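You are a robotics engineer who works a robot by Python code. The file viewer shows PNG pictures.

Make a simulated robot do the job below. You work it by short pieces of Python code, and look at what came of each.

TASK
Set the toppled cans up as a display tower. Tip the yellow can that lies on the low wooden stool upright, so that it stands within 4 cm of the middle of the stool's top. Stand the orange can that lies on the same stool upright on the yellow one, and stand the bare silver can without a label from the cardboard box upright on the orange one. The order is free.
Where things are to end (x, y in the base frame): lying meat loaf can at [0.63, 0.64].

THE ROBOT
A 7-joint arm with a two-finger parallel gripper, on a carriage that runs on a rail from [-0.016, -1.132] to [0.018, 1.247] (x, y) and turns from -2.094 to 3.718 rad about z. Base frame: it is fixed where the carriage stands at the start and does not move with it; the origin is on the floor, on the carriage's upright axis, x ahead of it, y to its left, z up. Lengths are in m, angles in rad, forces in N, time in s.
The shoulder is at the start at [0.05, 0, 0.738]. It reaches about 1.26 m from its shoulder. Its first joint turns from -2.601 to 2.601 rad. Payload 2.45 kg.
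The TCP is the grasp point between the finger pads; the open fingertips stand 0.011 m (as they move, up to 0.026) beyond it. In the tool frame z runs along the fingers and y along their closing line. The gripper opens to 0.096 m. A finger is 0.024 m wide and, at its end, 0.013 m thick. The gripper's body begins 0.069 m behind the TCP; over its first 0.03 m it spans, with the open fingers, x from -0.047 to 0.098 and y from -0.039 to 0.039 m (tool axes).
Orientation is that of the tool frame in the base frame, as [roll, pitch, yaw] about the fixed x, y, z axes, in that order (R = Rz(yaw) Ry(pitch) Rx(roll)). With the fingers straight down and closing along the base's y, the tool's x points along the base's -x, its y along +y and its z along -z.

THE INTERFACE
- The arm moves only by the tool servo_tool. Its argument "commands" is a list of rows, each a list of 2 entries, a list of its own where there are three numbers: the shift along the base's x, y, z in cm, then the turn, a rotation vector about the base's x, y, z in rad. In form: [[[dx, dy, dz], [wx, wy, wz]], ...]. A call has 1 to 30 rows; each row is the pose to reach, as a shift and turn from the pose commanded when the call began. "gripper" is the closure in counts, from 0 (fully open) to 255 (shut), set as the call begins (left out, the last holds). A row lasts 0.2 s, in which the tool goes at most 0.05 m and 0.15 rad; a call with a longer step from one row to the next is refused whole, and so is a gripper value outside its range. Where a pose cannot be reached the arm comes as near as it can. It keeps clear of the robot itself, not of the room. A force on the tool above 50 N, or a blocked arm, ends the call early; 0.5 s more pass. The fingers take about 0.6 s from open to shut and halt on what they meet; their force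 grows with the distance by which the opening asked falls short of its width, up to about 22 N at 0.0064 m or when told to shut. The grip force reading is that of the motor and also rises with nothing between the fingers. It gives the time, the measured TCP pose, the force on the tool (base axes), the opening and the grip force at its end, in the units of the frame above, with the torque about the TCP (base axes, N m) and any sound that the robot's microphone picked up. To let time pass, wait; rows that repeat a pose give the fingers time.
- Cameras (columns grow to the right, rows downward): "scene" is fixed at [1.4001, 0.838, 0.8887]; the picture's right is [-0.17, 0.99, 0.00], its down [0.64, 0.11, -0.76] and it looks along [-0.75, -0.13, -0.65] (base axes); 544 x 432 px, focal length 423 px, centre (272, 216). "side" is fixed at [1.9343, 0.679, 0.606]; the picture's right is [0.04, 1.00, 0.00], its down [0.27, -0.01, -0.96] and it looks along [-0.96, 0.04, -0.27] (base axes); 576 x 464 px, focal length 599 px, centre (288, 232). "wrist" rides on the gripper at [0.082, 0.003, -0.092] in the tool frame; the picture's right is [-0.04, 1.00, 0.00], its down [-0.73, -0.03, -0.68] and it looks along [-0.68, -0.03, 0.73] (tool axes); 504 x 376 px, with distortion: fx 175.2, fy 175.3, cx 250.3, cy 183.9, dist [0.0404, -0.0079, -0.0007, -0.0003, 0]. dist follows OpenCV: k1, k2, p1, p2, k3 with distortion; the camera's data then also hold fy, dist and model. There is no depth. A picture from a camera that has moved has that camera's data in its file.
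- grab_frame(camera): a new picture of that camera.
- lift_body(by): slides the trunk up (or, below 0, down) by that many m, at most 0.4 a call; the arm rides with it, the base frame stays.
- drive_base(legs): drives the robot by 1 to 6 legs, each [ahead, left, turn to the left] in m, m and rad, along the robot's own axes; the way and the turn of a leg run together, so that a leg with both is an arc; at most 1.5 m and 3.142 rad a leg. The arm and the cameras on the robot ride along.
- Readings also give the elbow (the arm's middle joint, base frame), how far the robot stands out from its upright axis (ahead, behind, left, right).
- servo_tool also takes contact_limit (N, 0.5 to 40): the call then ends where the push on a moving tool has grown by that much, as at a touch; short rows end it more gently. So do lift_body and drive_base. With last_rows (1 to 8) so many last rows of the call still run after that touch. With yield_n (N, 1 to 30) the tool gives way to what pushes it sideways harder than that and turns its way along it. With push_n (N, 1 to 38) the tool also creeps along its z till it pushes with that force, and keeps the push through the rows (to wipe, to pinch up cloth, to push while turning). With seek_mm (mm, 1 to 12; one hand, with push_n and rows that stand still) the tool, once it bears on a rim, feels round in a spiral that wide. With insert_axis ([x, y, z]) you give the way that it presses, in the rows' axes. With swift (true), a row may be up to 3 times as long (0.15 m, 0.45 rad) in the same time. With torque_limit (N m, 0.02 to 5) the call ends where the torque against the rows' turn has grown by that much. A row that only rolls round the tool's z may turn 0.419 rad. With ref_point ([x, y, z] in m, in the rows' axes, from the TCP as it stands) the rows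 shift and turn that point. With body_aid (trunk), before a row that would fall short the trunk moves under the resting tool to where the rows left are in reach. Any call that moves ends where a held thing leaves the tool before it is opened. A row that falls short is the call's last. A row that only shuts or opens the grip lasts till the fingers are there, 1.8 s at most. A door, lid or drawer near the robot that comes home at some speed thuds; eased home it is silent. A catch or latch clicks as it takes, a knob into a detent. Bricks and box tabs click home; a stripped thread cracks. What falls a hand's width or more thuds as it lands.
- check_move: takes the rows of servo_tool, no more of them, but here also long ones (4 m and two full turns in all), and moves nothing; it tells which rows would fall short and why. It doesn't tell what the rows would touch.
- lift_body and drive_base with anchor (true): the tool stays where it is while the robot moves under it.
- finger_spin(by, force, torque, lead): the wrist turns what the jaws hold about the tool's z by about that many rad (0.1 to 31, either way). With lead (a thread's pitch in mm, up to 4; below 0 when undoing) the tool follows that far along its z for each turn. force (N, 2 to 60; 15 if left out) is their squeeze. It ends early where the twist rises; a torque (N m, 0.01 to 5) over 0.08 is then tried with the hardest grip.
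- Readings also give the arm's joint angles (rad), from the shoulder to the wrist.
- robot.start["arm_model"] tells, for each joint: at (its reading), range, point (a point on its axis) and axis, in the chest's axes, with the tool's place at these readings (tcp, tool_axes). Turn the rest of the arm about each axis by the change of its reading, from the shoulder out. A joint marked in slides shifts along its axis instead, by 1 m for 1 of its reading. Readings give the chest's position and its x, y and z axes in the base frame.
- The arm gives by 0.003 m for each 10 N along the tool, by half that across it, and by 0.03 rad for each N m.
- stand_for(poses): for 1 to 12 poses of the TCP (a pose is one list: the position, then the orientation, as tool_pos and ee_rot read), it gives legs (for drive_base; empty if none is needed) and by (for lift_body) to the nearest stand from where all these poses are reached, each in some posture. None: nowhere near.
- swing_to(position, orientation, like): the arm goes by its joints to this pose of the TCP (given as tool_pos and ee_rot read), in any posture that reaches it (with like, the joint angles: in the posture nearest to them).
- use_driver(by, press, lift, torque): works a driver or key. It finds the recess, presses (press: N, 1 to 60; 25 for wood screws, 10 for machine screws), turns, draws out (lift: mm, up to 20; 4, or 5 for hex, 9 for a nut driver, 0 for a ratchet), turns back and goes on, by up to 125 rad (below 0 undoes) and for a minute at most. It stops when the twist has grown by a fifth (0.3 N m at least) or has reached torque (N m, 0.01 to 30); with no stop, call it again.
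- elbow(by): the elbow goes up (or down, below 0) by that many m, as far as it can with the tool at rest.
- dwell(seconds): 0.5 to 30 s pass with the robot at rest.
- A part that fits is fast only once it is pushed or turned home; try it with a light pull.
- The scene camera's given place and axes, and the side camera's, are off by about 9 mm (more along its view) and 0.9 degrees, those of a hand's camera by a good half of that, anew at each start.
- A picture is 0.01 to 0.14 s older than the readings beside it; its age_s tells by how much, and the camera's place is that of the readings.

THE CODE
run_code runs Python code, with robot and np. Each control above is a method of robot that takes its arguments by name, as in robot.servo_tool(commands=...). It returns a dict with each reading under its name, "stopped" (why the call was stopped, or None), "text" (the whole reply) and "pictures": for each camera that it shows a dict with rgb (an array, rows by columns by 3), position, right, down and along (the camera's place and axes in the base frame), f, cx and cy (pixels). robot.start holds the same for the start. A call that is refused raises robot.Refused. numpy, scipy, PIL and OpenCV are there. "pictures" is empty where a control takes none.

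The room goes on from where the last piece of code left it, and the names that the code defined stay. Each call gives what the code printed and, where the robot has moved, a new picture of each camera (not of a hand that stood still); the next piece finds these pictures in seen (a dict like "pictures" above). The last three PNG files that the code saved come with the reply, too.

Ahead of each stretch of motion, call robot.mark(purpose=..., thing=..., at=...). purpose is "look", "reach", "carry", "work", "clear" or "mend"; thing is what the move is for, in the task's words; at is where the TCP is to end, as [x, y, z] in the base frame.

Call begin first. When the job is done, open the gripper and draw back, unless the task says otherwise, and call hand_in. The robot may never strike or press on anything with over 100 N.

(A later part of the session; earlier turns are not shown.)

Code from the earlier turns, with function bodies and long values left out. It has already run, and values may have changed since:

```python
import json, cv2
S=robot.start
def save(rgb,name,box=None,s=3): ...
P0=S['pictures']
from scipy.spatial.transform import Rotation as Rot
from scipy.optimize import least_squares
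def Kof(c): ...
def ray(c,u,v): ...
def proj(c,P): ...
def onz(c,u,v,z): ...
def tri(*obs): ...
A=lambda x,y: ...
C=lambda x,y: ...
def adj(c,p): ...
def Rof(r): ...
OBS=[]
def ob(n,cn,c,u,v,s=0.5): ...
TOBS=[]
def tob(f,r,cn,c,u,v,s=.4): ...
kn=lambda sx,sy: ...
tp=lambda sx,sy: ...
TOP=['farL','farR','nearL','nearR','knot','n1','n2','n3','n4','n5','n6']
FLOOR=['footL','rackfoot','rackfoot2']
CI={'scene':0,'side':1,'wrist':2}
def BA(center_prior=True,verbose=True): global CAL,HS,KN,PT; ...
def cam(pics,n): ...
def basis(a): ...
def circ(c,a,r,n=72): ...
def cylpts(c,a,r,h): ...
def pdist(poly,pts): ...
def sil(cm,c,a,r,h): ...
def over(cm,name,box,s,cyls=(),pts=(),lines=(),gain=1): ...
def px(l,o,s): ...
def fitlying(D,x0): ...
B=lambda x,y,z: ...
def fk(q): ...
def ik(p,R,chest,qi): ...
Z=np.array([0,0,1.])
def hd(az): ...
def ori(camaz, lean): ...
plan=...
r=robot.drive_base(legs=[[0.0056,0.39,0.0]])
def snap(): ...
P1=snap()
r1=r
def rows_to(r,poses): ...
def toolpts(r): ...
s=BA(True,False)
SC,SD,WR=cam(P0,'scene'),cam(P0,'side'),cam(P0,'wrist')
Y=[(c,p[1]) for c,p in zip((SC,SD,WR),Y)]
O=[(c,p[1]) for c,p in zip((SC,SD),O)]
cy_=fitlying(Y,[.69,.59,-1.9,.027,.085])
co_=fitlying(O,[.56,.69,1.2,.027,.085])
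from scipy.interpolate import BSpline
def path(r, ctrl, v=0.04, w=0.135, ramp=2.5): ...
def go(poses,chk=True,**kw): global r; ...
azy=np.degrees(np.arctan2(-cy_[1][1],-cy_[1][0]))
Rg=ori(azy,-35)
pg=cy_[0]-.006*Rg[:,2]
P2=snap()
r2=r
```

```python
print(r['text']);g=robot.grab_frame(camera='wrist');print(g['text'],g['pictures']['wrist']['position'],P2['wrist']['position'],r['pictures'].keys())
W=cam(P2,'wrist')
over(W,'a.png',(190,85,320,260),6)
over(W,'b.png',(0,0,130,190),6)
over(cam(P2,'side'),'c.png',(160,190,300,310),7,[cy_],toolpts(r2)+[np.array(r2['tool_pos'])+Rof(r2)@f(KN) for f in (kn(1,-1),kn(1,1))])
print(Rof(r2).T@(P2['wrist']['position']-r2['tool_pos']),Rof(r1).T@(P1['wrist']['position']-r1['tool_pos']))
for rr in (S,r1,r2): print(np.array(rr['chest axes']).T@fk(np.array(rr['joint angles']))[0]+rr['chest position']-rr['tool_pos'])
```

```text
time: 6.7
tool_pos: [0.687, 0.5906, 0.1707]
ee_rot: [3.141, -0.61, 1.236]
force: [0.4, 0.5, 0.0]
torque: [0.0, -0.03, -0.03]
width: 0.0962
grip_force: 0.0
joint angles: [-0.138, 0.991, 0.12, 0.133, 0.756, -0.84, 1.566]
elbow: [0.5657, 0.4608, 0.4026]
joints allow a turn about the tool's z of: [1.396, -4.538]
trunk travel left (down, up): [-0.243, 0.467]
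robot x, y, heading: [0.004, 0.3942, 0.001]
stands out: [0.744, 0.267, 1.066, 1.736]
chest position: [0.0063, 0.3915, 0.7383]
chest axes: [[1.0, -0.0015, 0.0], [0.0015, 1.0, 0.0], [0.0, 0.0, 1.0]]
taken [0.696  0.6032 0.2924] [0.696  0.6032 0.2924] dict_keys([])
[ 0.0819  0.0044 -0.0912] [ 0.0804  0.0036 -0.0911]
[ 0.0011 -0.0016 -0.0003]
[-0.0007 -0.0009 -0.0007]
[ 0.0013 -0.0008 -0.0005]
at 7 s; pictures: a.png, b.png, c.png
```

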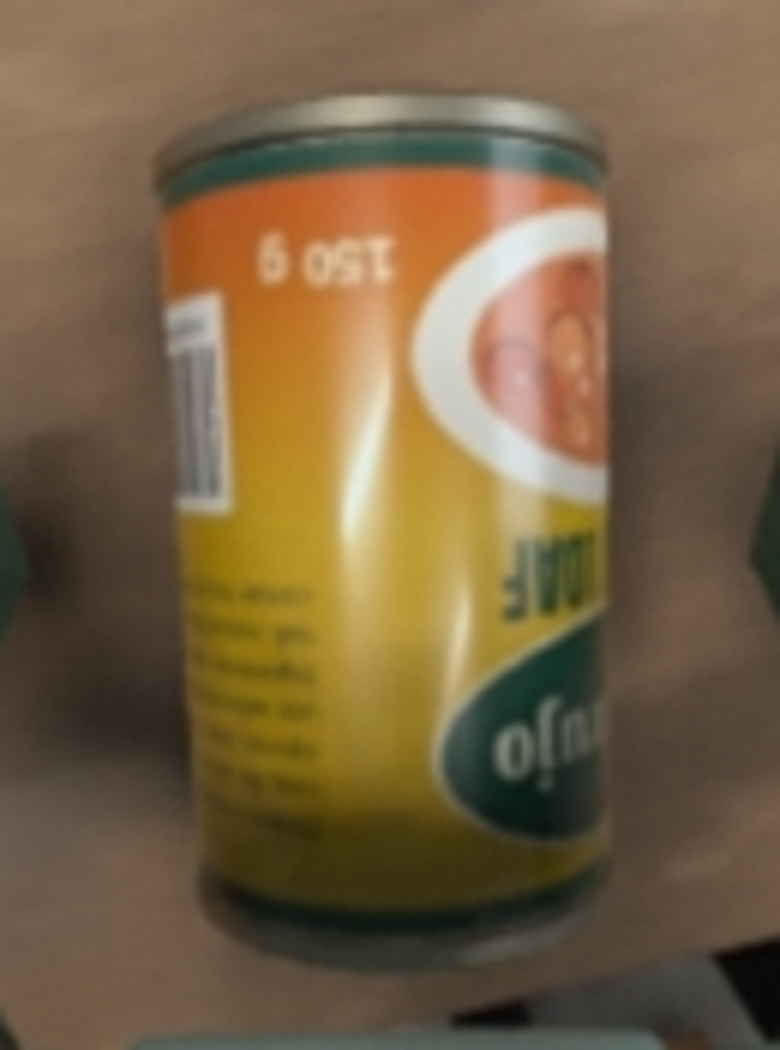

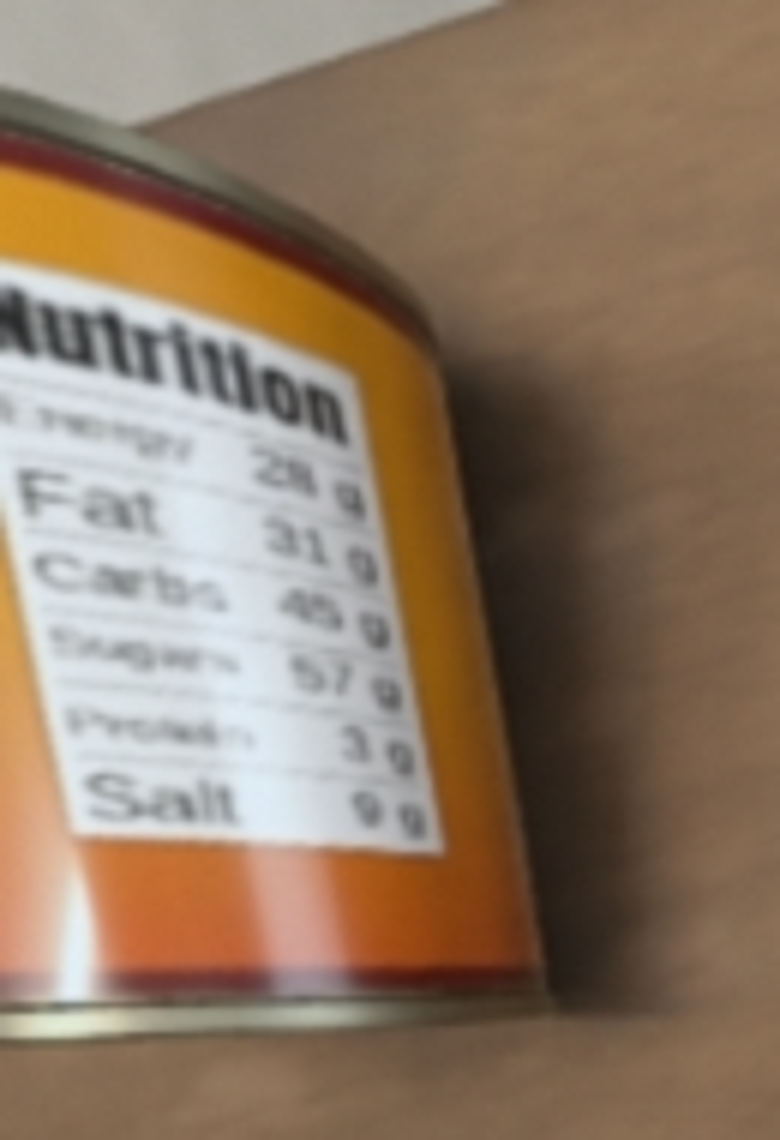

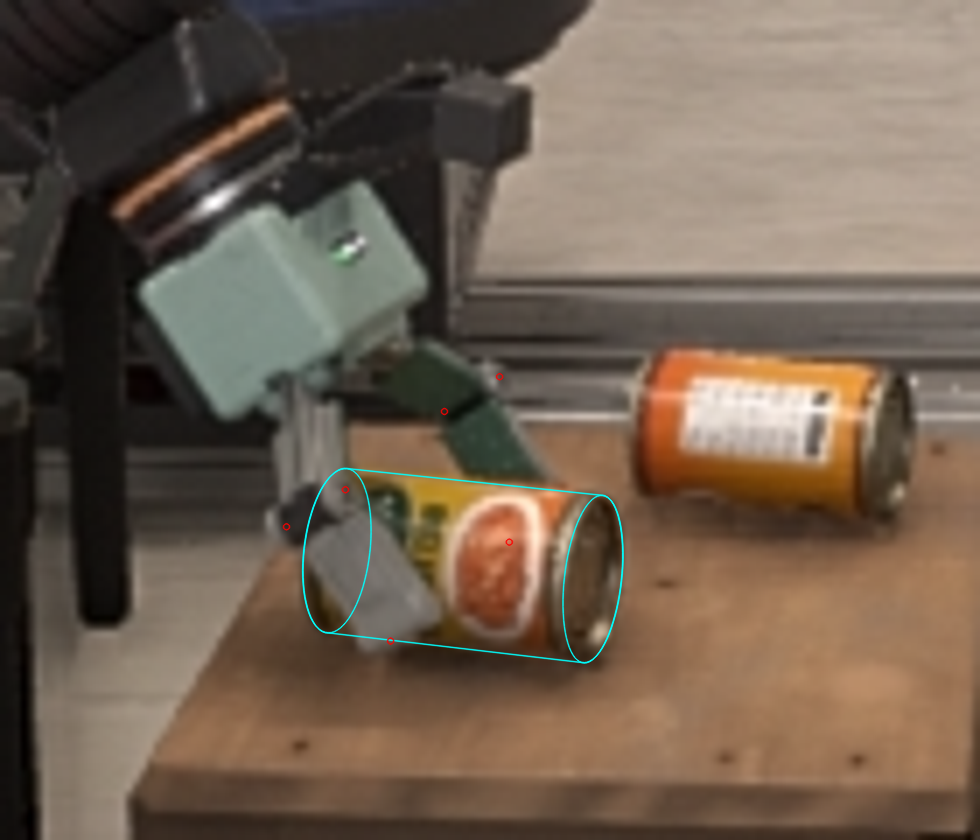

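```python
MP=np.array([.082,.003,-.092])
MR=Rot.from_matrix([Rof(a).T@np.array([b['wrist'][k] for k in ('right','down','along')]).T for a,b in ((S,P0),(r1,P1),(r2,P2))]).mean().as_matrix()
VIEWS=[]
def addview(r,P):
    w=P['wrist'];Rw=np.array([w[k] for k in ('right','down','along')]).T@MR.T
    R=Rot.from_matrix([Rof(r),Rw]).mean().as_matrix();p=(np.array(r['tool_pos'])+w['position']-R@MP)/2
    VIEWS.append(dict(p=p,R=R,P=P,r=r,d=np.zeros(6)));return len(VIEWS)-1
for a,b in ((S,P0),(r1,P1),(r2,P2)): addview(a,b)
def vpose(i,d=None):
    V=VIEWS[i];d=V['d'] if d is None else d
    return V['p']+d[:3],Rot.from_rotvec(d[3:]).as_matrix()@V['R']
def wcam(p,R,pic=None,cal=None):
    c=dict(pic if pic is not None else P0['wrist']);c['position']=p+R@MP;c['right'],c['down'],c['along']=(R@MR).T
    return adj(c,(CAL if cal is None else cal)[2])
def vcam(i,n,d=None,cal=None):
    if n=='wrist': return wcam(*vpose(i,d),VIEWS[i]['P'][n],cal)
    return adj(VIEWS[i]['P'][n],(CAL if cal is None else cal)[CI[n]])
def vi(c): return [i for i,V in enumerate(VIEWS) if any(c is x for x in V['P'].values())][0]
OB=[(n,cn,vi(c),u,v,s) for n,cn,c,u,v,s in OBS];TB=[(f,cn,vi(c),u,v,s) for f,p,R,cn,c,u,v,s in TOBS]
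def blob(cm,P,rad=5):
    u,v=proj(cm,P)[0];g=np.asarray(cm['rgb']).astype(float).mean(2)
    if not(rad+4<u<g.shape[1]-rad-5 and rad+4<v<g.shape[0]-rad-5): return None
    D=cv2.medianBlur(g.astype(np.uint8),19)-cv2.GaussianBlur(g,(0,0),.7);iu,iv=int(u),int(v)
    w=D[iv-rad:iv+rad+1,iu-rad:iu+rad+1];j,i=np.unravel_index(w.argmax(),w.shape);iu+=i-rad;iv+=j-rad
    w=D[iv-4:iv+5,iu-4:iu+5];m=w.max();w=np.clip(w-.45*m,0,None);yy,xx=np.mgrid[-4:5,-4:5]
    return iu+.5+(w*xx).sum()/w.sum(),iv+.5+(w*yy).sum()/w.sum(),m
def addnails(i,names):
    cm=vcam(i,'wrist')
    for n in names:
        b=blob(cm,PT[n]);print(n,b and np.array(b),proj(cm,PT[n])[0])
        if b: OB.append((n,'wrist',i,b[0],b[1],.3))
def BA2():
    global CAL,PT,HS,KN
    names=sorted({o[0] for o in OB});nv=len(VIEWS)
    for n in names:
        if n not in PT: PT[n]=tri(*[(vcam(o[2],o[1]),o[3],o[4]) for o in OB if o[0]==n])[0]
    x0=np.r_[CAL.ravel(),KN,HS,np.ravel([V['d'] for V in VIEWS]),np.ravel([PT[n] for n in names])]
    G={}
    for o in OB+TB: G.setdefault((o[1],o[2]),[]).append(o)
    def res(x):
        cal=x[:18].reshape(3,6);k=x[18:21];h=x[21];d=x[22:22+6*nv].reshape(-1,6);P=dict(zip(names,x[22+6*nv:].reshape(-1,3)));r=[]
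        for i,sg in enumerate([1,1,.55]): r+=list(cal[i]/(sg*np.array([.005,.005,.008,.009,.009,.009])))
        r+=list((d/[.0015,.0015,.0004,.0012,.0012,.0015]).ravel())
        for (cn,i),L in G.items():
            p,R=vpose(i,d[i]);X=[P[o[0]] if isinstance(o[0],str) else p+R@o[0](k) for o in L];U=np.array([o[3:] for o in L])
            r+=list(((proj(vcam(i,cn,d[i],cal),X)-U[:,:2])/U[:,2:]).ravel())
        r+=[(P[n][2]-h)/.0005 for n in TOP if n in P]+[P[n][2]/.004 for n in FLOOR]+[(k[0]-.013)/.002]
        return np.array(r)
    s=least_squares(res,x0,loss='soft_l1',f_scale=2.,max_nfev=25);x=s.x
    CAL=x[:18].reshape(3,6);KN=x[18:21];HS=x[21];PT.update(zip(names,x[22+6*nv:].reshape(-1,3)))
    for V,d in zip(VIEWS,x[22:22+6*nv].reshape(-1,6)): V['d']=d
    print('cost',s.cost,len(s.fun),np.abs(s.fun).max(),'HS',HS,'KN',KN,'centre',np.mean([PT[n] for n in TOP[:4]],0));print(CAL);print(np.array([V['d'] for V in VIEWS]))
addnails(2,['knot','n2','n4'])
TB.append((kn(1,1),'side',2,160+338/7,190+492/7,.6))
BA2()
W=vcam(2,'wrist');SC,SD,WR=vcam(0,'scene'),vcam(0,'side'),vcam(0,'wrist')
Y=[(c,p[1]) for c,p in zip((SC,SD,WR),Y)]+[(W,px([(154,175),(220,122),(400,92),(560,108),(608,150),(609,870),(540,945),(400,971),(270,950),(198,890)],(190,85),6))]
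O=[(c,p[1]) for c,p in zip((SC,SD),O)]+[(W,px([(10,88),(200,155),(370,260),(440,330),(550,1005),(300,1028),(30,1040)],(0,0),6))]
cy_=fitlying(Y,[.69,.59,-1.9,.027,.085]);co_=fitlying(O,[.56,.69,1.2,.027,.085])
p,R=vpose(2);print('true',p,'cmd',pg,'view1',vpose(1)[0]-r1['tool_pos'],'can in tool',R.T@(cy_[0]-p),R.T@cy_[1])
```

```text
knot [170.6699 126.2088  48.2439] [172.9804 126.0145]
n2 [336.5073  27.4675  47.955 ] [340.4778  25.629 ]
n4 [ 54.0754 272.3976  41.6203] [ 57.2625 273.0447]
cost 21.181879525800763 204 2.615338031198324 HS 0.13864282926984156 KN [ 0.0116  0.0611 -0.0359] centre [0.6361 0.6405 0.1385]
[[ 0.0067 -0.0023 -0.002   0.0235 -0.0021  0.0156]
 [-0.0023  0.0012 -0.0041  0.002   0.0007 -0.0047]
 [-0.0022  0.0029 -0.0021  0.0024 -0.0015 -0.0045]]
[[-0.0004 -0.0001 -0.0001  0.0001 -0.0001  0.0001]
 [-0.0007  0.0001 -0.     -0.0001  0.0002 -0.0001]
 [ 0.0012 -0.0003  0.0001  0.0002 -0.0002  0.0002]]
[ 0.6905  0.5915 -1.8994  0.0262  0.0866] -108.82841798734982 0.3300094201268743
[0.5591 0.6901 1.2333 0.0265 0.0871] 70.66266515000308 0.358371279937168
true [0.6889 0.5902 0.1705] cmd [0.6908 0.5889 0.1705] view1 [ 0.0001  0.0004 -0.0005] can in tool [-0.0018  0.0011  0.0056] [-0.8198  0.0063 -0.5726]
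at 7 s; pictures: none, as the robot has not moved
```

```python
CMD=[vpose(2)[0].copy(),Rg.copy()]
def cur(): return {'tool_pos':CMD[0],'ee_rot':Rot.from_matrix(CMD[1]).as_euler('xyz')}
def go(poses,chk=True,**kw):
    global r
    rows=rows_to(cur(),poses)
    if chk:
        t=robot.check_move(commands=rows)['text']
        if 'every row is in reach' not in t: raise RuntimeError('NOT MOVED '+t)
    r=robot.servo_tool(commands=rows,**kw)
    print(len(rows),'rows; stopped:',r['stopped'],'| pos',r['tool_pos'],'err',(np.array(r['tool_pos'])-poses[-1][0])*1000,'rot err',Rot.from_matrix(Rof(r)@poses[-1][1].T).as_rotvec(),'F',r['force'],'T',r['torque'],'w',r['width'],r['grip_force'],'q',r['joint angles'])
    if 'sound' in r['text'] or r['stopped']: print(r['text'])
    CMD[:]=[np.array(r['tool_pos']),Rof(r)] if r['stopped'] else [np.array(poses[-1][0]),poses[-1][1]]
    return r
def mark(pu,th,at): robot.mark(purpose=pu,thing=th,at=[float(v) for v in at])
go([(CMD[0]+.001*Rg[:,1],Rg)],gripper=255)
i3=addview(r,snap())
over(wcam(*CMD,VIEWS[i3]['P']['wrist']),'a.png',(160,70,350,280),5,[cy_])
```

```text
1 rows; stopped: None | pos [0.6881, 0.5894, 0.17] err [-1.7757 -0.4734 -0.4807] rot err [-0.0012 -0.0009 -0.0011] F [0.1, -0.3, 0.5] T [0.0, -0.01, 0.02] w 0.0525 22.1 q [-0.136, 0.991, 0.12, 0.134, 0.754, -0.841, 1.566]
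at 8 s; pictures: scene, wrist, side, a.png
```

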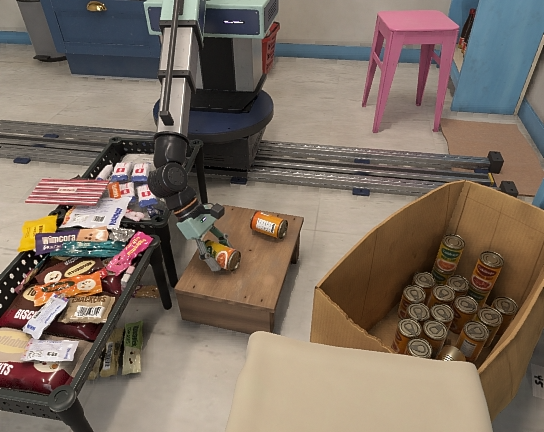

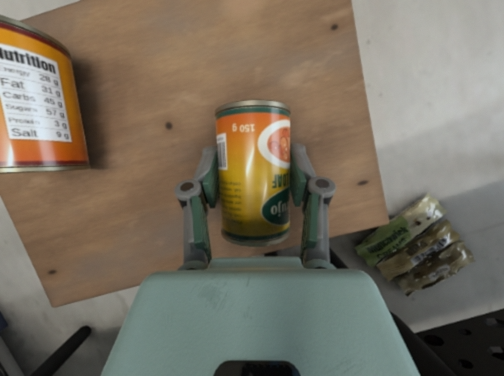

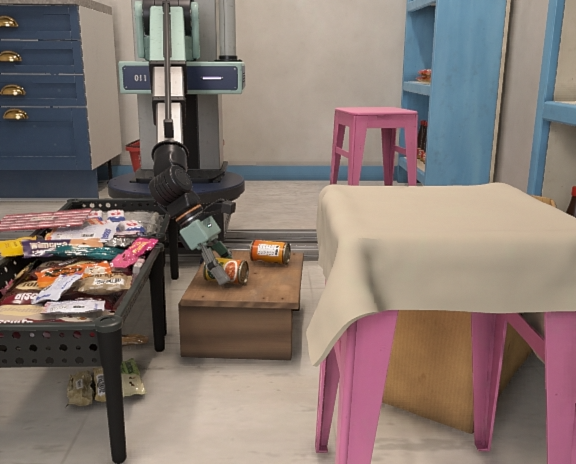

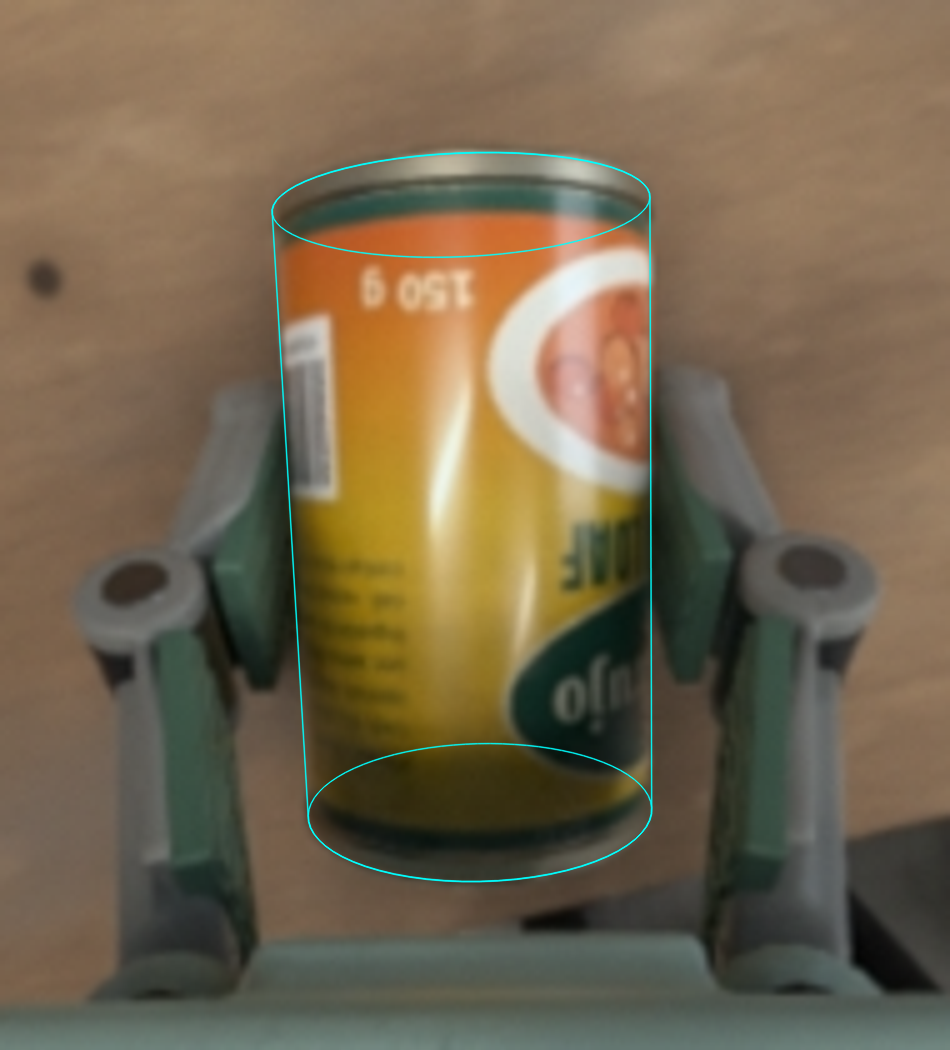

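```python
RC,HC=.0263,.0866
ct=np.array([-.0018,0,.0056]);Rp=ori(azy,55)
TW=np.array([.637,.639,0])
pp=TW+[0,0,HS+HC/2]-Rp@ct
mark("carry","yellow can",pp)
p=CMD[0]
ps=path(cur(),[(p+[0,0,.04],ori(azy,-28)),(pp+[0.005,-.005,.05],ori(azy,50)),(pp+[0,0,.008],Rp)],v=.03,w=.125)
print([round(min(np.vstack(cylpts(a+b@ct,b@[-.819,0,-.574],RC,HC))[:,2])-HS,3) for a,b in ps])
go(ps)
i4=addview(r,snap())
held=(CMD[0]+CMD[1]@ct,Z,RC,HC)
over(wcam(*CMD,VIEWS[i4]['P']['wrist']),'a.png',(160,70,350,280),5,[held])
over(vcam(i4,'side'),'b.png',(200,200,330,310),8,[held])
```

```text
[np.float64(0.007), np.float64(0.017), np.float64(0.022), np.float64(0.025), np.float64(0.027), np.float64(0.028), np.float64(0.028), np.float64(0.029), np.float64(0.03), np.float64(0.031), np.float64(0.032), np.float64(0.03), np.float64(0.024), np.float64(0.013), np.float64(0.008)]
15 rows; stopped: None | pos [0.6408, 0.6439, 0.1909] err [ 1.9596 -0.4098 -0.7804] rot err [0.0002 0.0009 0.0016] F [-0.1, 0.1, -2.7] T [0.0, -0.01, -0.02] w 0.0525 21.9 q [-0.579, 1.068, 0.202, 0.215, -0.553, -1.864, 2.545]
at 12 s; pictures: scene, wrist, side, a.png, b.png
```

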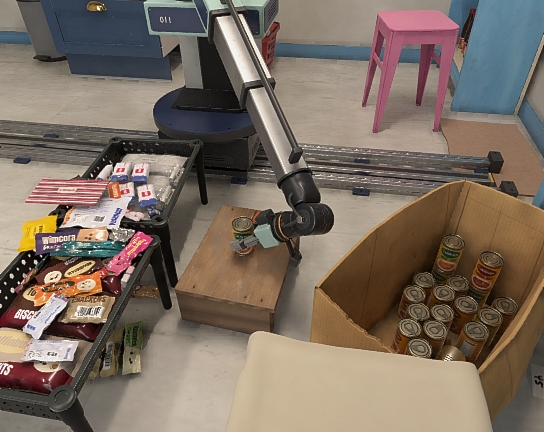

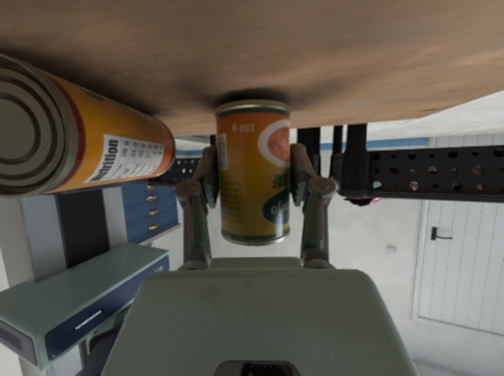

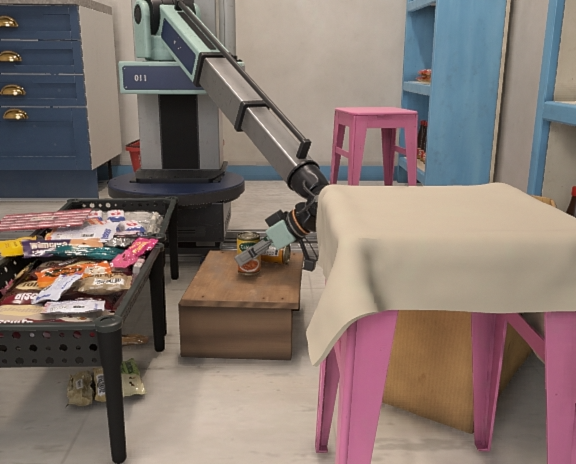

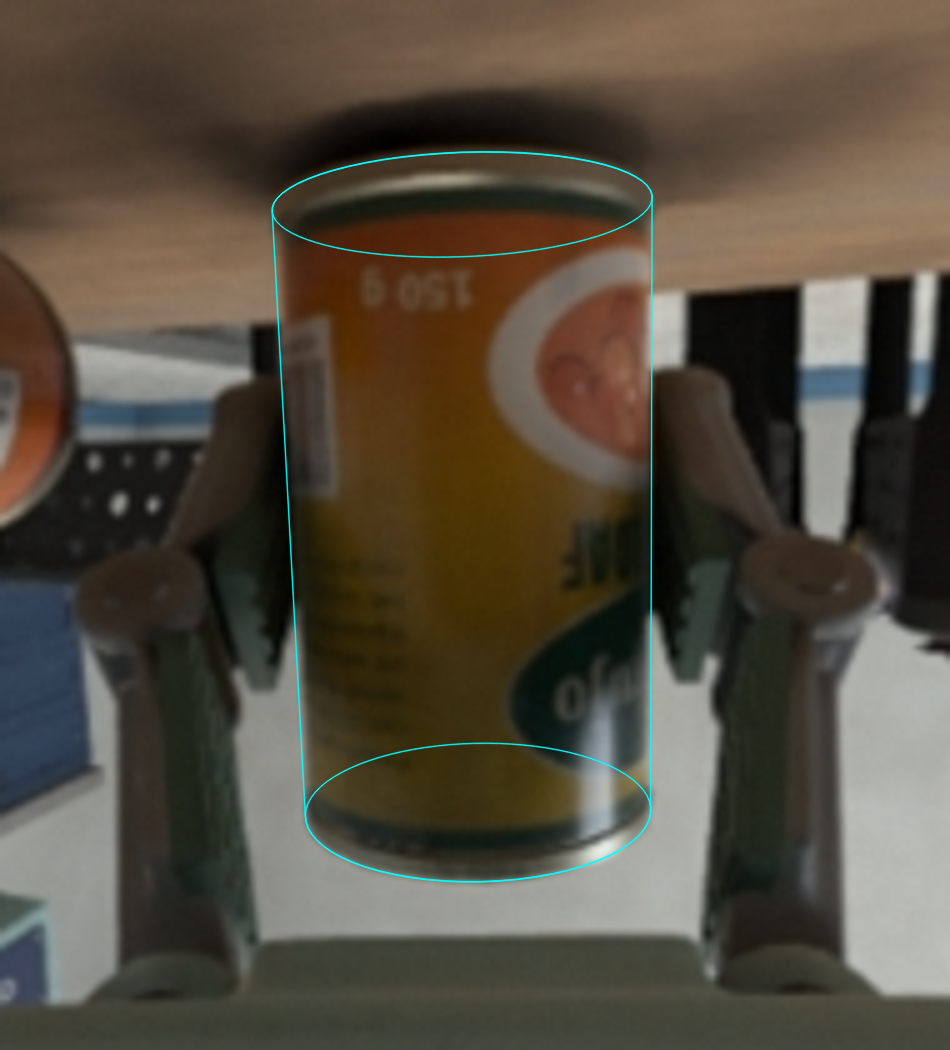

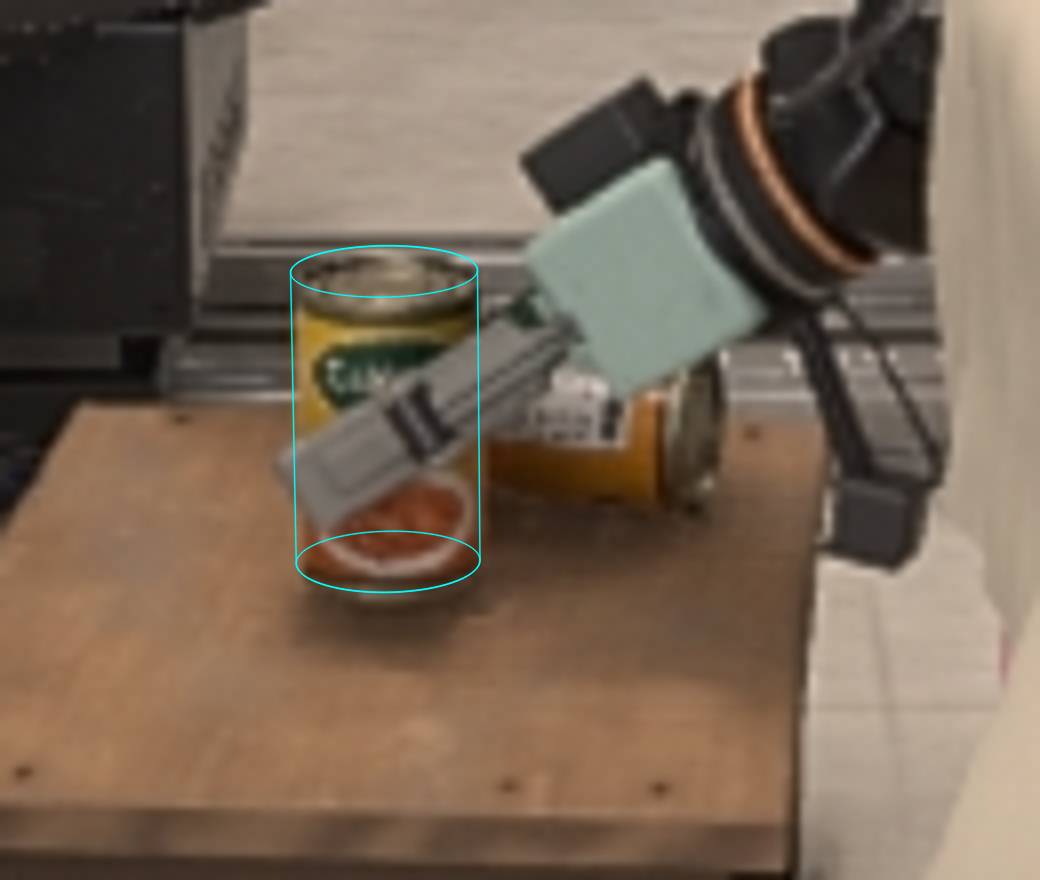

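```python
p=CMD[0].copy()
go([(p-[0,0,d],Rp) for d in (.003,.005,.0065,.008,.009,.010,.011)],contact_limit=3.5)
```

```text
7 rows; stopped: stopped in row 5: the force on the tool changed by as much as was asked; the commanded pose now lies on the row's line, as far along as the tool got | pos [0.64, 0.6429, 0.1845] err [ 1.1596 -1.4098  3.8196] rot err [-0.0013 -0.0005  0.0002] F [0.2, 0.0, -0.1] T [-0.06, -0.05, 0.01] w 0.0525 21.3 q [-0.579, 1.061, 0.202, 0.215, -0.553, -1.859, 2.548]
time: 13.3
tool_pos: [0.64, 0.6429, 0.1845]
ee_rot: [3.14, 0.961, 1.236]
force: [0.2, 0.0, -0.1]
torque: [-0.06, -0.05, 0.01]
width: 0.0525
grip_force: 21.3
joint angles: [-0.579, 1.061, 0.202, 0.215, -0.553, -1.859, 2.548]
elbow: [0.6225, 0.7648, 0.3573]
joints allow a turn about the tool's z of: [0.349, -5.411]
trunk travel left (down, up): [-0.243, 0.467]
robot x, y, heading: [0.004, 0.3942, 0.001]
stands out: [0.752, 0.267, 1.066, 1.736]
chest position: [0.0063, 0.3915, 0.7383]
chest axes: [[1.0, -0.0015, 0.0], [0.0015, 1.0, 0.0], [0.0, 0.0, 1.0]]
stopped in row 5: the force on the tool changed by as much as was asked; the commanded pose now lies on the row's line, as far along as the tool got
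at 13 s; pictures: scene, wrist, side
```

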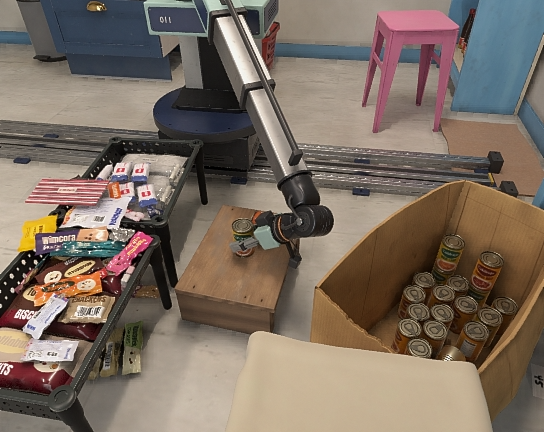

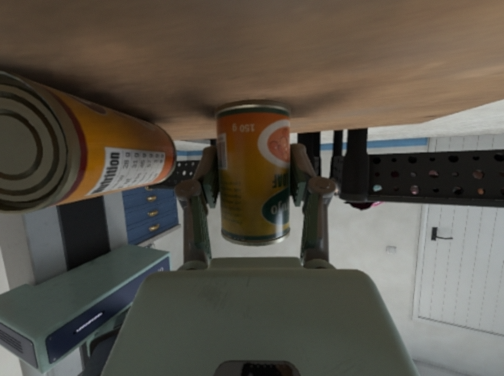

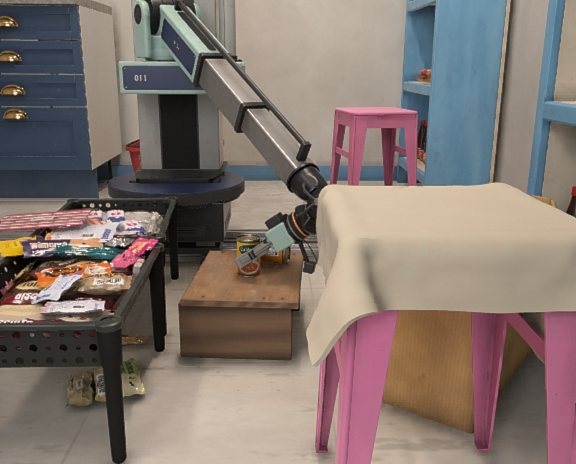

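```python
CMD[:]=[np.array([.6395,.6437,.1845]),Rp]
ycan=(np.r_[(CMD[0]+Rp@ct)[:2],.1395+HC/2],Z,RC,HC)
def boxpts(lo,hi,d=.005):
    g=[np.linspace(a,b,max(2,int(np.ceil((b-a)/d))+1)) for a,b in zip(lo,hi)];X=np.array(np.meshgrid(*g)).reshape(3,-1).T
    return X[(np.isclose(X,lo)|np.isclose(X,hi)).any(1)]
def hand(w):
    ky=w/2+.013;kz=-.071+np.sqrt(.051**2-(ky-.024)**2);H={}
    f=[boxpts([-.012,w/2,kz],[.012,w/2+.014,kz+.047],.004),np.vstack([circ([x,ky,kz],[1,0,0],.008,12) for x in np.linspace(-.013,.013,6)])]
    f+=[np.vstack([circ([x,.024+(ky-.024)*t,-.071+(kz+.071)*t],[1,0,0],.008,8) for x in (-.011,0,.011) for t in np.linspace(0,1,8)])]
    f=np.vstack(f);H['fing']=np.vstack([f,f*[1,-1,1]])
    H['palm']=np.vstack([boxpts([-.03,-.039,-.13],[.03,.039,-.069],.01),boxpts([-.049,-.018,-.125],[-.03,.018,-.08],.01)])
    H['cam']=np.vstack([boxpts([-.014,-.014,-.025],[.014,.014,0],.007)@MR.T+MP,np.linspace([.03,0,-.145],[.09,0,-.115],8),np.linspace([.035,0,-.16],[.10,0,-.125],8)])
    H['wrist']=np.vstack([circ([0,0,z],Z,.04,16) for z in (-.14,-.16,-.18)]+[circ([0,0,-.2166+.065*np.sin(t)],Z,.065*np.cos(t),16) for t in np.linspace(-1.4,.8,8)])
    return H
def dcyl(X,c):
    c,a,r_,h=c;Y_=X-c;t=Y_@a;q=np.c_[np.linalg.norm(Y_-np.outer(t,a),axis=1)-r_,np.abs(t)-h/2]
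    return np.linalg.norm(np.maximum(q,0),axis=1)+np.minimum(q.max(1),0)
def dense(ps,n=3):
    L=[tuple(CMD)]+list(ps);o=[]
    for (a,A_),(b,B_) in zip(L,L[1:]):
        w=Rot.from_matrix(B_@A_.T).as_rotvec()
        o+=[(a+(b-a)*t,Rot.from_rotvec(w*t).as_matrix()@A_) for t in np.arange(1,n+1)/n]
    return o
def clear(ps,w,obs):
    X=np.vstack(list(hand(w).values()));m=1
    for n,f in obs.items():
        d=np.array([f(p+X@R.T).min() for p,R in dense(ps)]).reshape(-1,3).min(1);print(n,np.round(d*1000).astype(int));m=min(m,d.min())
    return m
azo=np.degrees(np.arctan2(co_[1][1],co_[1][0]));Ro=ori(azo,35);po=np.r_[co_[0][:2],.1395+RC]-.006*Ro[:,2]
p=CMD[0]
ps=path(cur(),[(p-.10*Rp[:,2]+[0,0,.02],ori(azy,52)),(po-.095*Ro[:,2]+[0,0,.01],ori(azo,37)),(po-.012*Ro[:,2],Ro)],v=.028)
m=clear(ps,.075,{'yellow':lambda X:dcyl(X,ycan),'orange':lambda X:dcyl(X,co_),'stool':lambda X:X[:,2]-.1395})
print(robot.check_move(commands=rows_to(cur(),ps))['text'])
mark("clear","yellow can",p-.07*Rp[:,2])
go([tuple(CMD)],gripper=58)
if m>.006 and .07<r['width']<.085:
    mark("reach","orange can",po);go(ps)
    i5=addview(r,snap())
    over(vcam(i5,'wrist'),'c.png',(0,0,504,376),2.5,[ycan,co_],[PT[n] for n in TOP if n in PT])
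```

```text
yellow [11 11 11 17 32 43 33 25 19 16 15]
orange [13 14 18 28 38 45 35 21 12 11 11]
stool [15 25 43 65 86 96 83 61 37 23 18]
every row is in reach
1 rows; stopped: None | pos [0.64, 0.6429, 0.1845] err [ 0.5 -0.8  0. ] rot err [-0.0013 -0.0005  0.0002] F [0.6, -0.2, -0.1] T [-0.03, 0.02, -0.02] w 0.0744 0.1 q [-0.579, 1.061, 0.202, 0.215, -0.553, -1.859, 2.55]
11 rows; stopped: None | pos [0.5631, 0.7004, 0.1815] err [0.5493 0.5865 0.9553] rot err [-0.0003 -0.0004  0.004 ] F [-0.4, 0.1, -0.4] T [0.05, -0.01, -0.02] w 0.0744 0.0 q [-0.663, 1.07, 0.161, 0.171, -0.318, -1.6, 2.644]
at 17 s; pictures: scene, wrist, side, c.png
```

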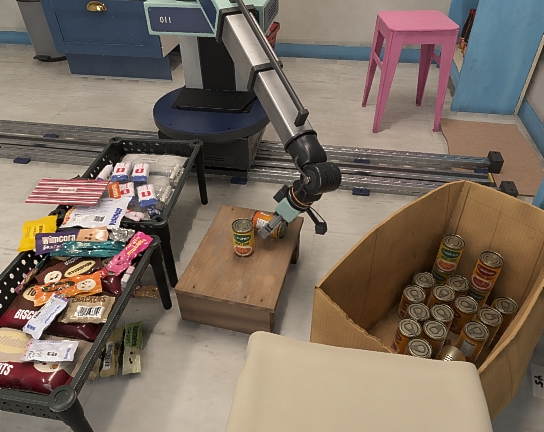

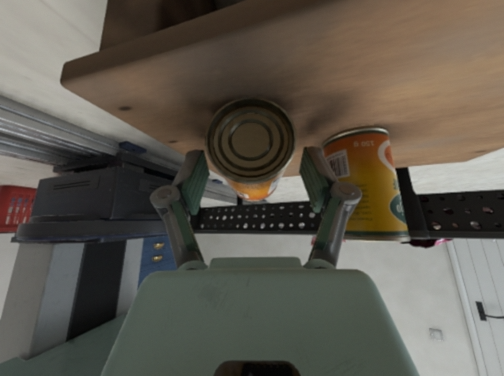

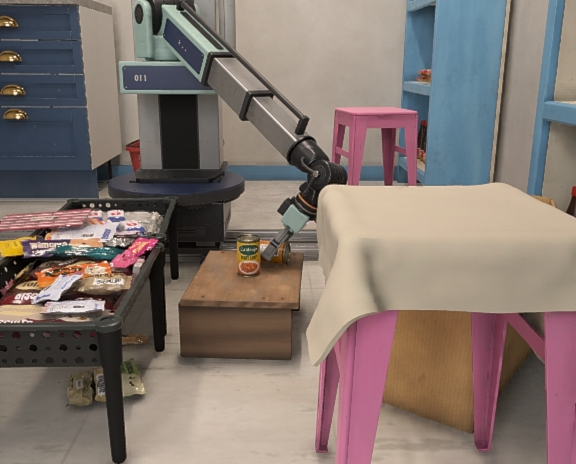

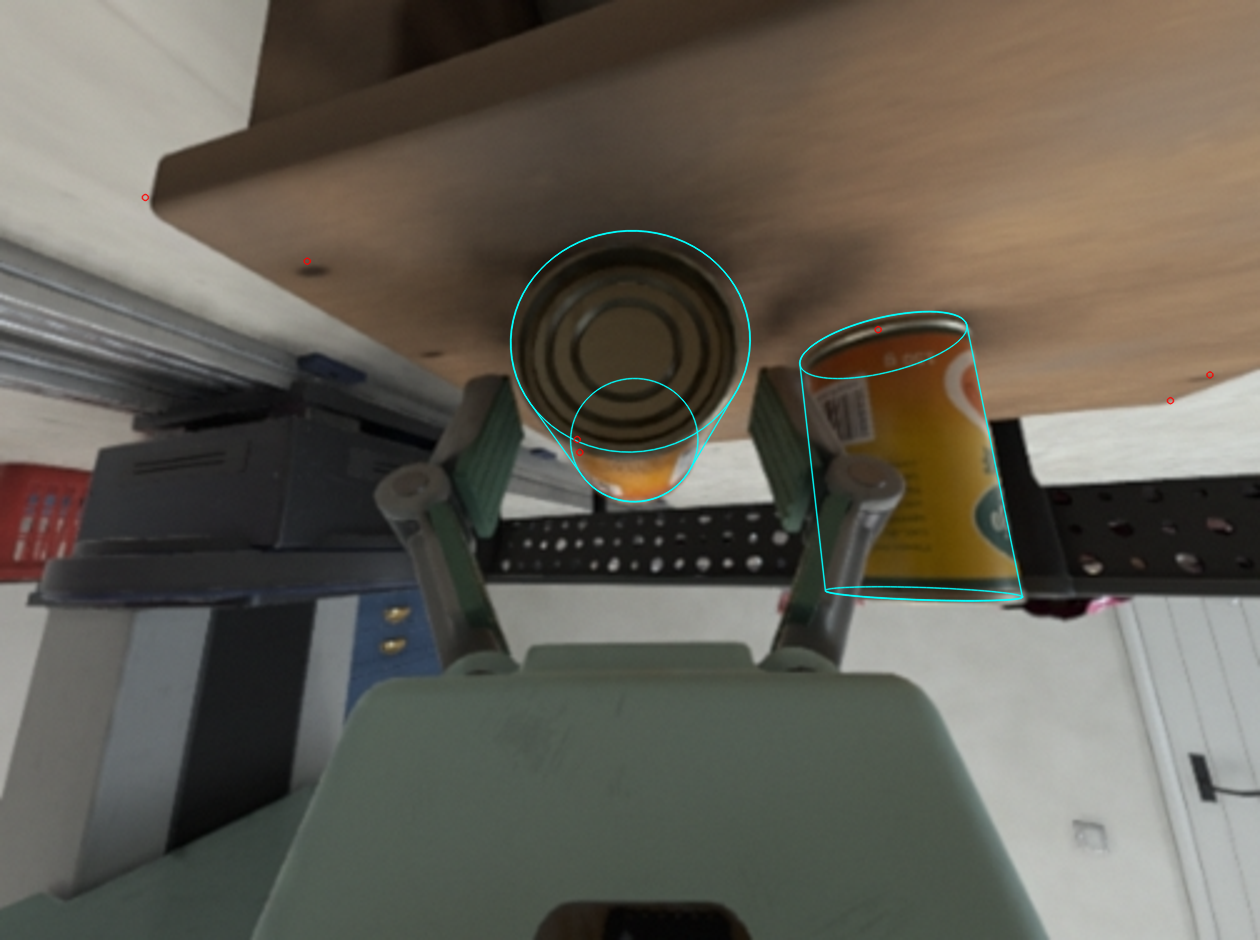

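```python
OB.append(('n5','wrist',i5,313/2.5,271/2.5,.4));OB.append(('n1','wrist',i5,1202/2.5,379/2.5,1.))
addnails(i3,['knot','n2','n4','n1'])
BA2()
over(vcam(i5,'wrist'),'c.png',(190,80,430,255),5,[],gain=1.7)
over(vcam(i5,'scene'),'a.png',(215,195,305,270),11,[ycan])
over(vcam(i5,'side'),'b.png',(220,215,310,290),11,[ycan])
```

```text
knot [168.8818 125.8745  49.3695] [169.8311 124.6076]
n2 [334.4432  27.3012  50.1047] [336.1744  25.6046]
n4 [ 52.4216 272.1134  42.0307] [ 52.8372 271.3157]
n1 [362.9157 182.9     47.4613] [364.3623 181.8904]
cost 22.44510625100357 234 2.749614725490553 HS 0.1392503481820612 KN [ 0.0119  0.061  -0.0362] centre [0.6354 0.6399 0.1391]
[[ 0.0065 -0.0019 -0.0008  0.0247 -0.0025  0.015 ]
 [-0.0017  0.0011 -0.0024  0.0024 -0.0002 -0.005 ]
 [-0.0022  0.0028 -0.0027  0.0023 -0.0016 -0.0048]]
[[-0.0006 -0.0001 -0.0001  0.     -0.0001  0.0001]
 [-0.0009 -0.0003 -0.     -0.0001  0.0002 -0.0001]
 [ 0.0005 -0.0009  0.      0.0001 -0.0003  0.0004]
 [ 0.0006 -0.      0.0002  0.      0.0001 -0.0002]
 [ 0.     -0.      0.     -0.     -0.     -0.    ]
 [ 0.0005  0.0011 -0.0001  0.     -0.      0.    ]]
at 17 s; pictures: c.png, a.png, b.png
```

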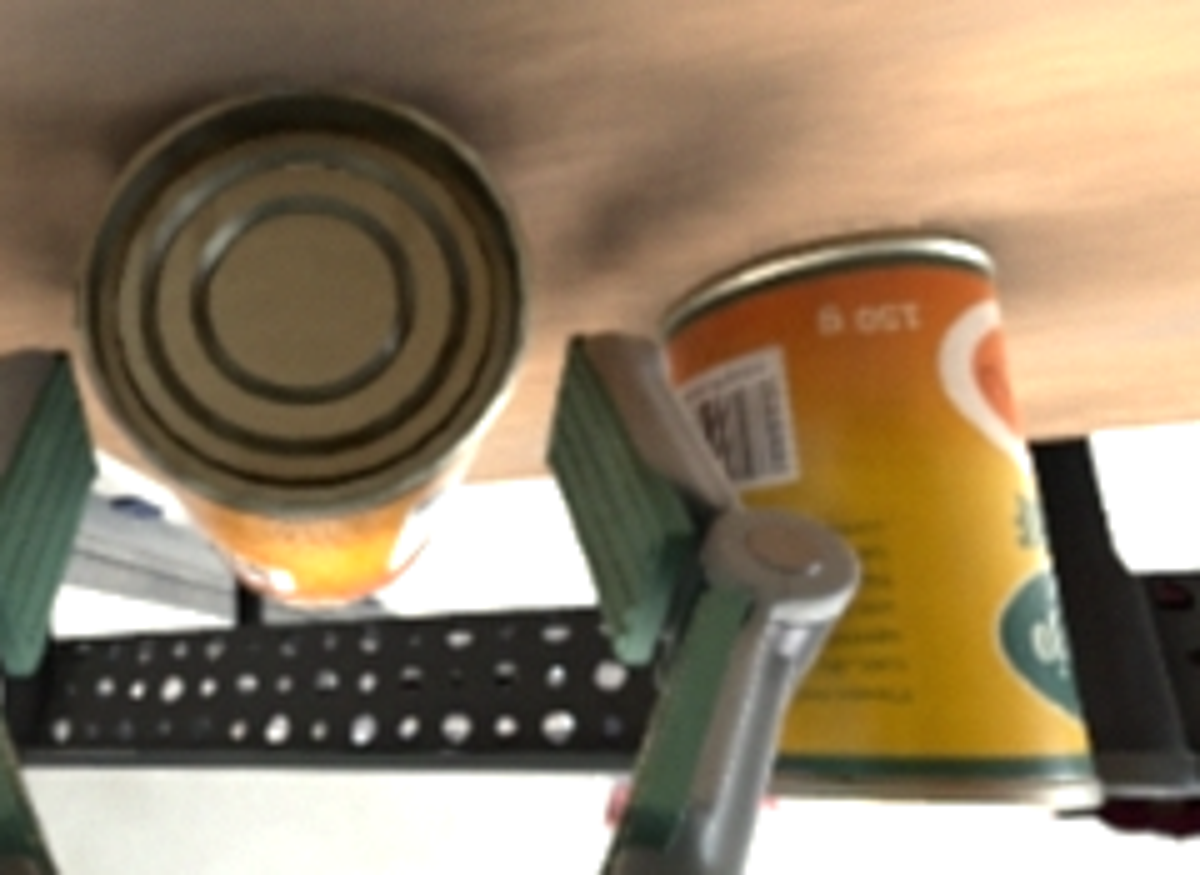

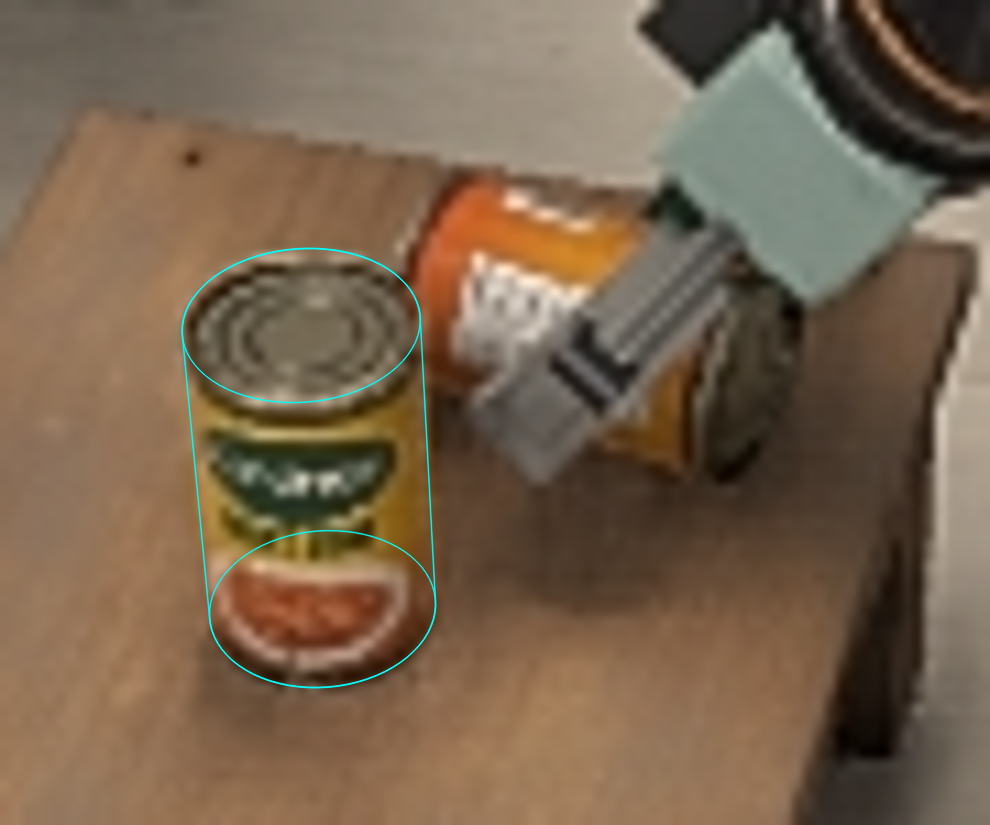

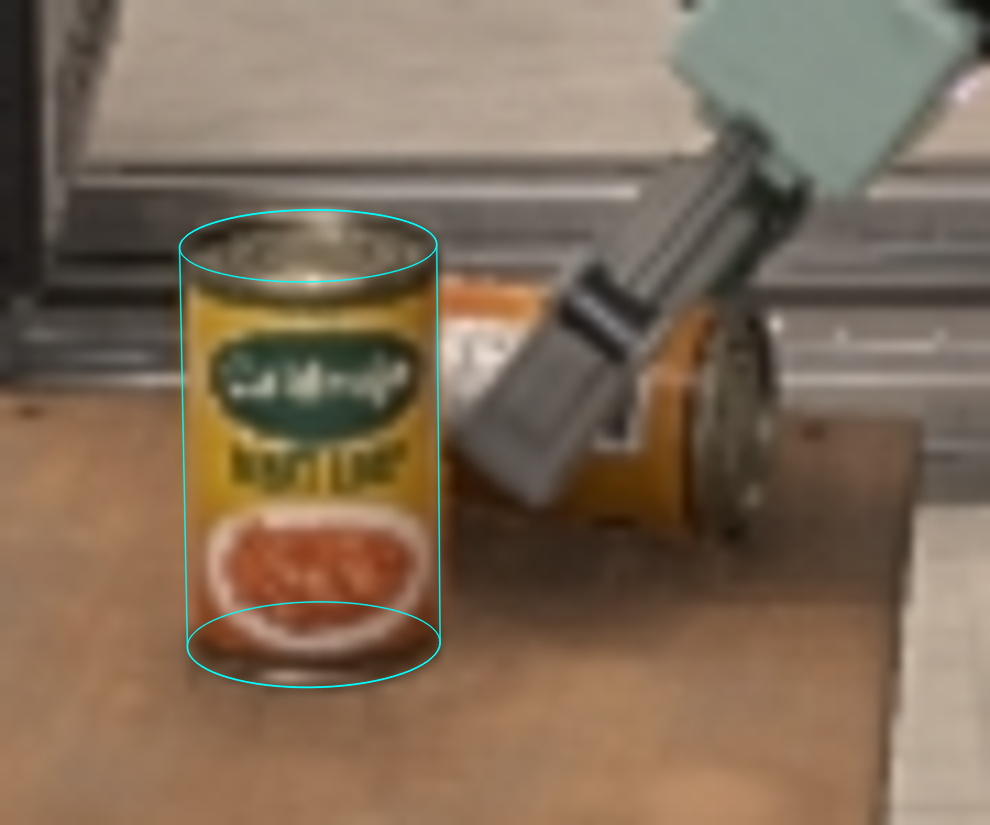

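```python
W5=wcam(*CMD,VIEWS[i5]['P']['wrist'])
print('view5 true - cmd',vpose(i5)[0]-CMD[0])
oe=px([(77,300),(125,170),(200,110),(310,87),(420,115),(500,200),(529,310),(505,395),(110,410),(320,607),(250,575),(400,570)],(190,80),5)
ye=px([(661,322),(720,272),(800,243),(910,228),(975,240),(998,272),(1035,470),(1070,640),(1102,800),(1000,806),(850,799)],(190,80),5)
def res(x): return np.r_[pdist(sil(W5,x[:3],hd(x[3]),.0264,.0864),oe),(x[3]-azo)/1.]
s=least_squares(res,np.r_[co_[0],azo],x_scale=[1,1,1,1000]);print(s.x,s.fun.std());oc=s.x
def res(x): return pdist(sil(W5,x[:3],Z,.0264,.0864),ye)
s=least_squares(res,ycan[0]);print(s.x,s.fun.std(),ycan[0])
```

```text
view5 true - cmd [0.0014 0.0022 0.0009]
[ 0.5563  0.6854  0.1636 71.1232] 0.5846943295054459
[0.638  0.6366 0.1824] 0.35697120923843484 [0.6377 0.6384 0.1828]
at 17 s; pictures: none, as the robot has not moved
```

```python
CMD[0]=CMD[0]+[.0007,.001,.0008]
ocan=(np.array([.5574,.6875,.1654]),hd(azo),RC,HC);ycan=(np.array([.6382,.638,.1828]),Z,RC,HC)
po=ocan[0]-.006*Ro[:,2]
go([(po,Ro)])
go([(po,Ro)],gripper=255)
i6=addview(r,snap())
over(wcam(*CMD,VIEWS[i6]['P']['wrist']),'c.png',(170,80,430,275),5,[ocan,ycan],gain=1.6)
over(vcam(i6,'side'),'b.png',(220,215,310,290),11,[ocan])
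```

```text
1 rows; stopped: None | pos [0.5578, 0.6905, 0.1705] err [-0.7396 -0.2473  0.1851] rot err [-0.0003 -0.0004  0.004 ] F [0.0, 0.2, 1.3] T [-0.03, 0.0, -0.03] w 0.0744 0.0 q [-0.654, 1.051, 0.159, 0.169, -0.321, -1.581, 2.644]
1 rows; stopped: None | pos [0.5578, 0.6904, 0.1705] err [-0.7396 -0.3473  0.1851] rot err [-0.0003 -0.0004  0.004 ] F [0.0, -0.2, 0.4] T [0.02, 0.02, 0.0] w 0.0524 21.8 q [-0.654, 1.051, 0.159, 0.169, -0.323, -1.581, 2.644]
at 18 s; pictures: scene, wrist, side, c.png, b.png
```

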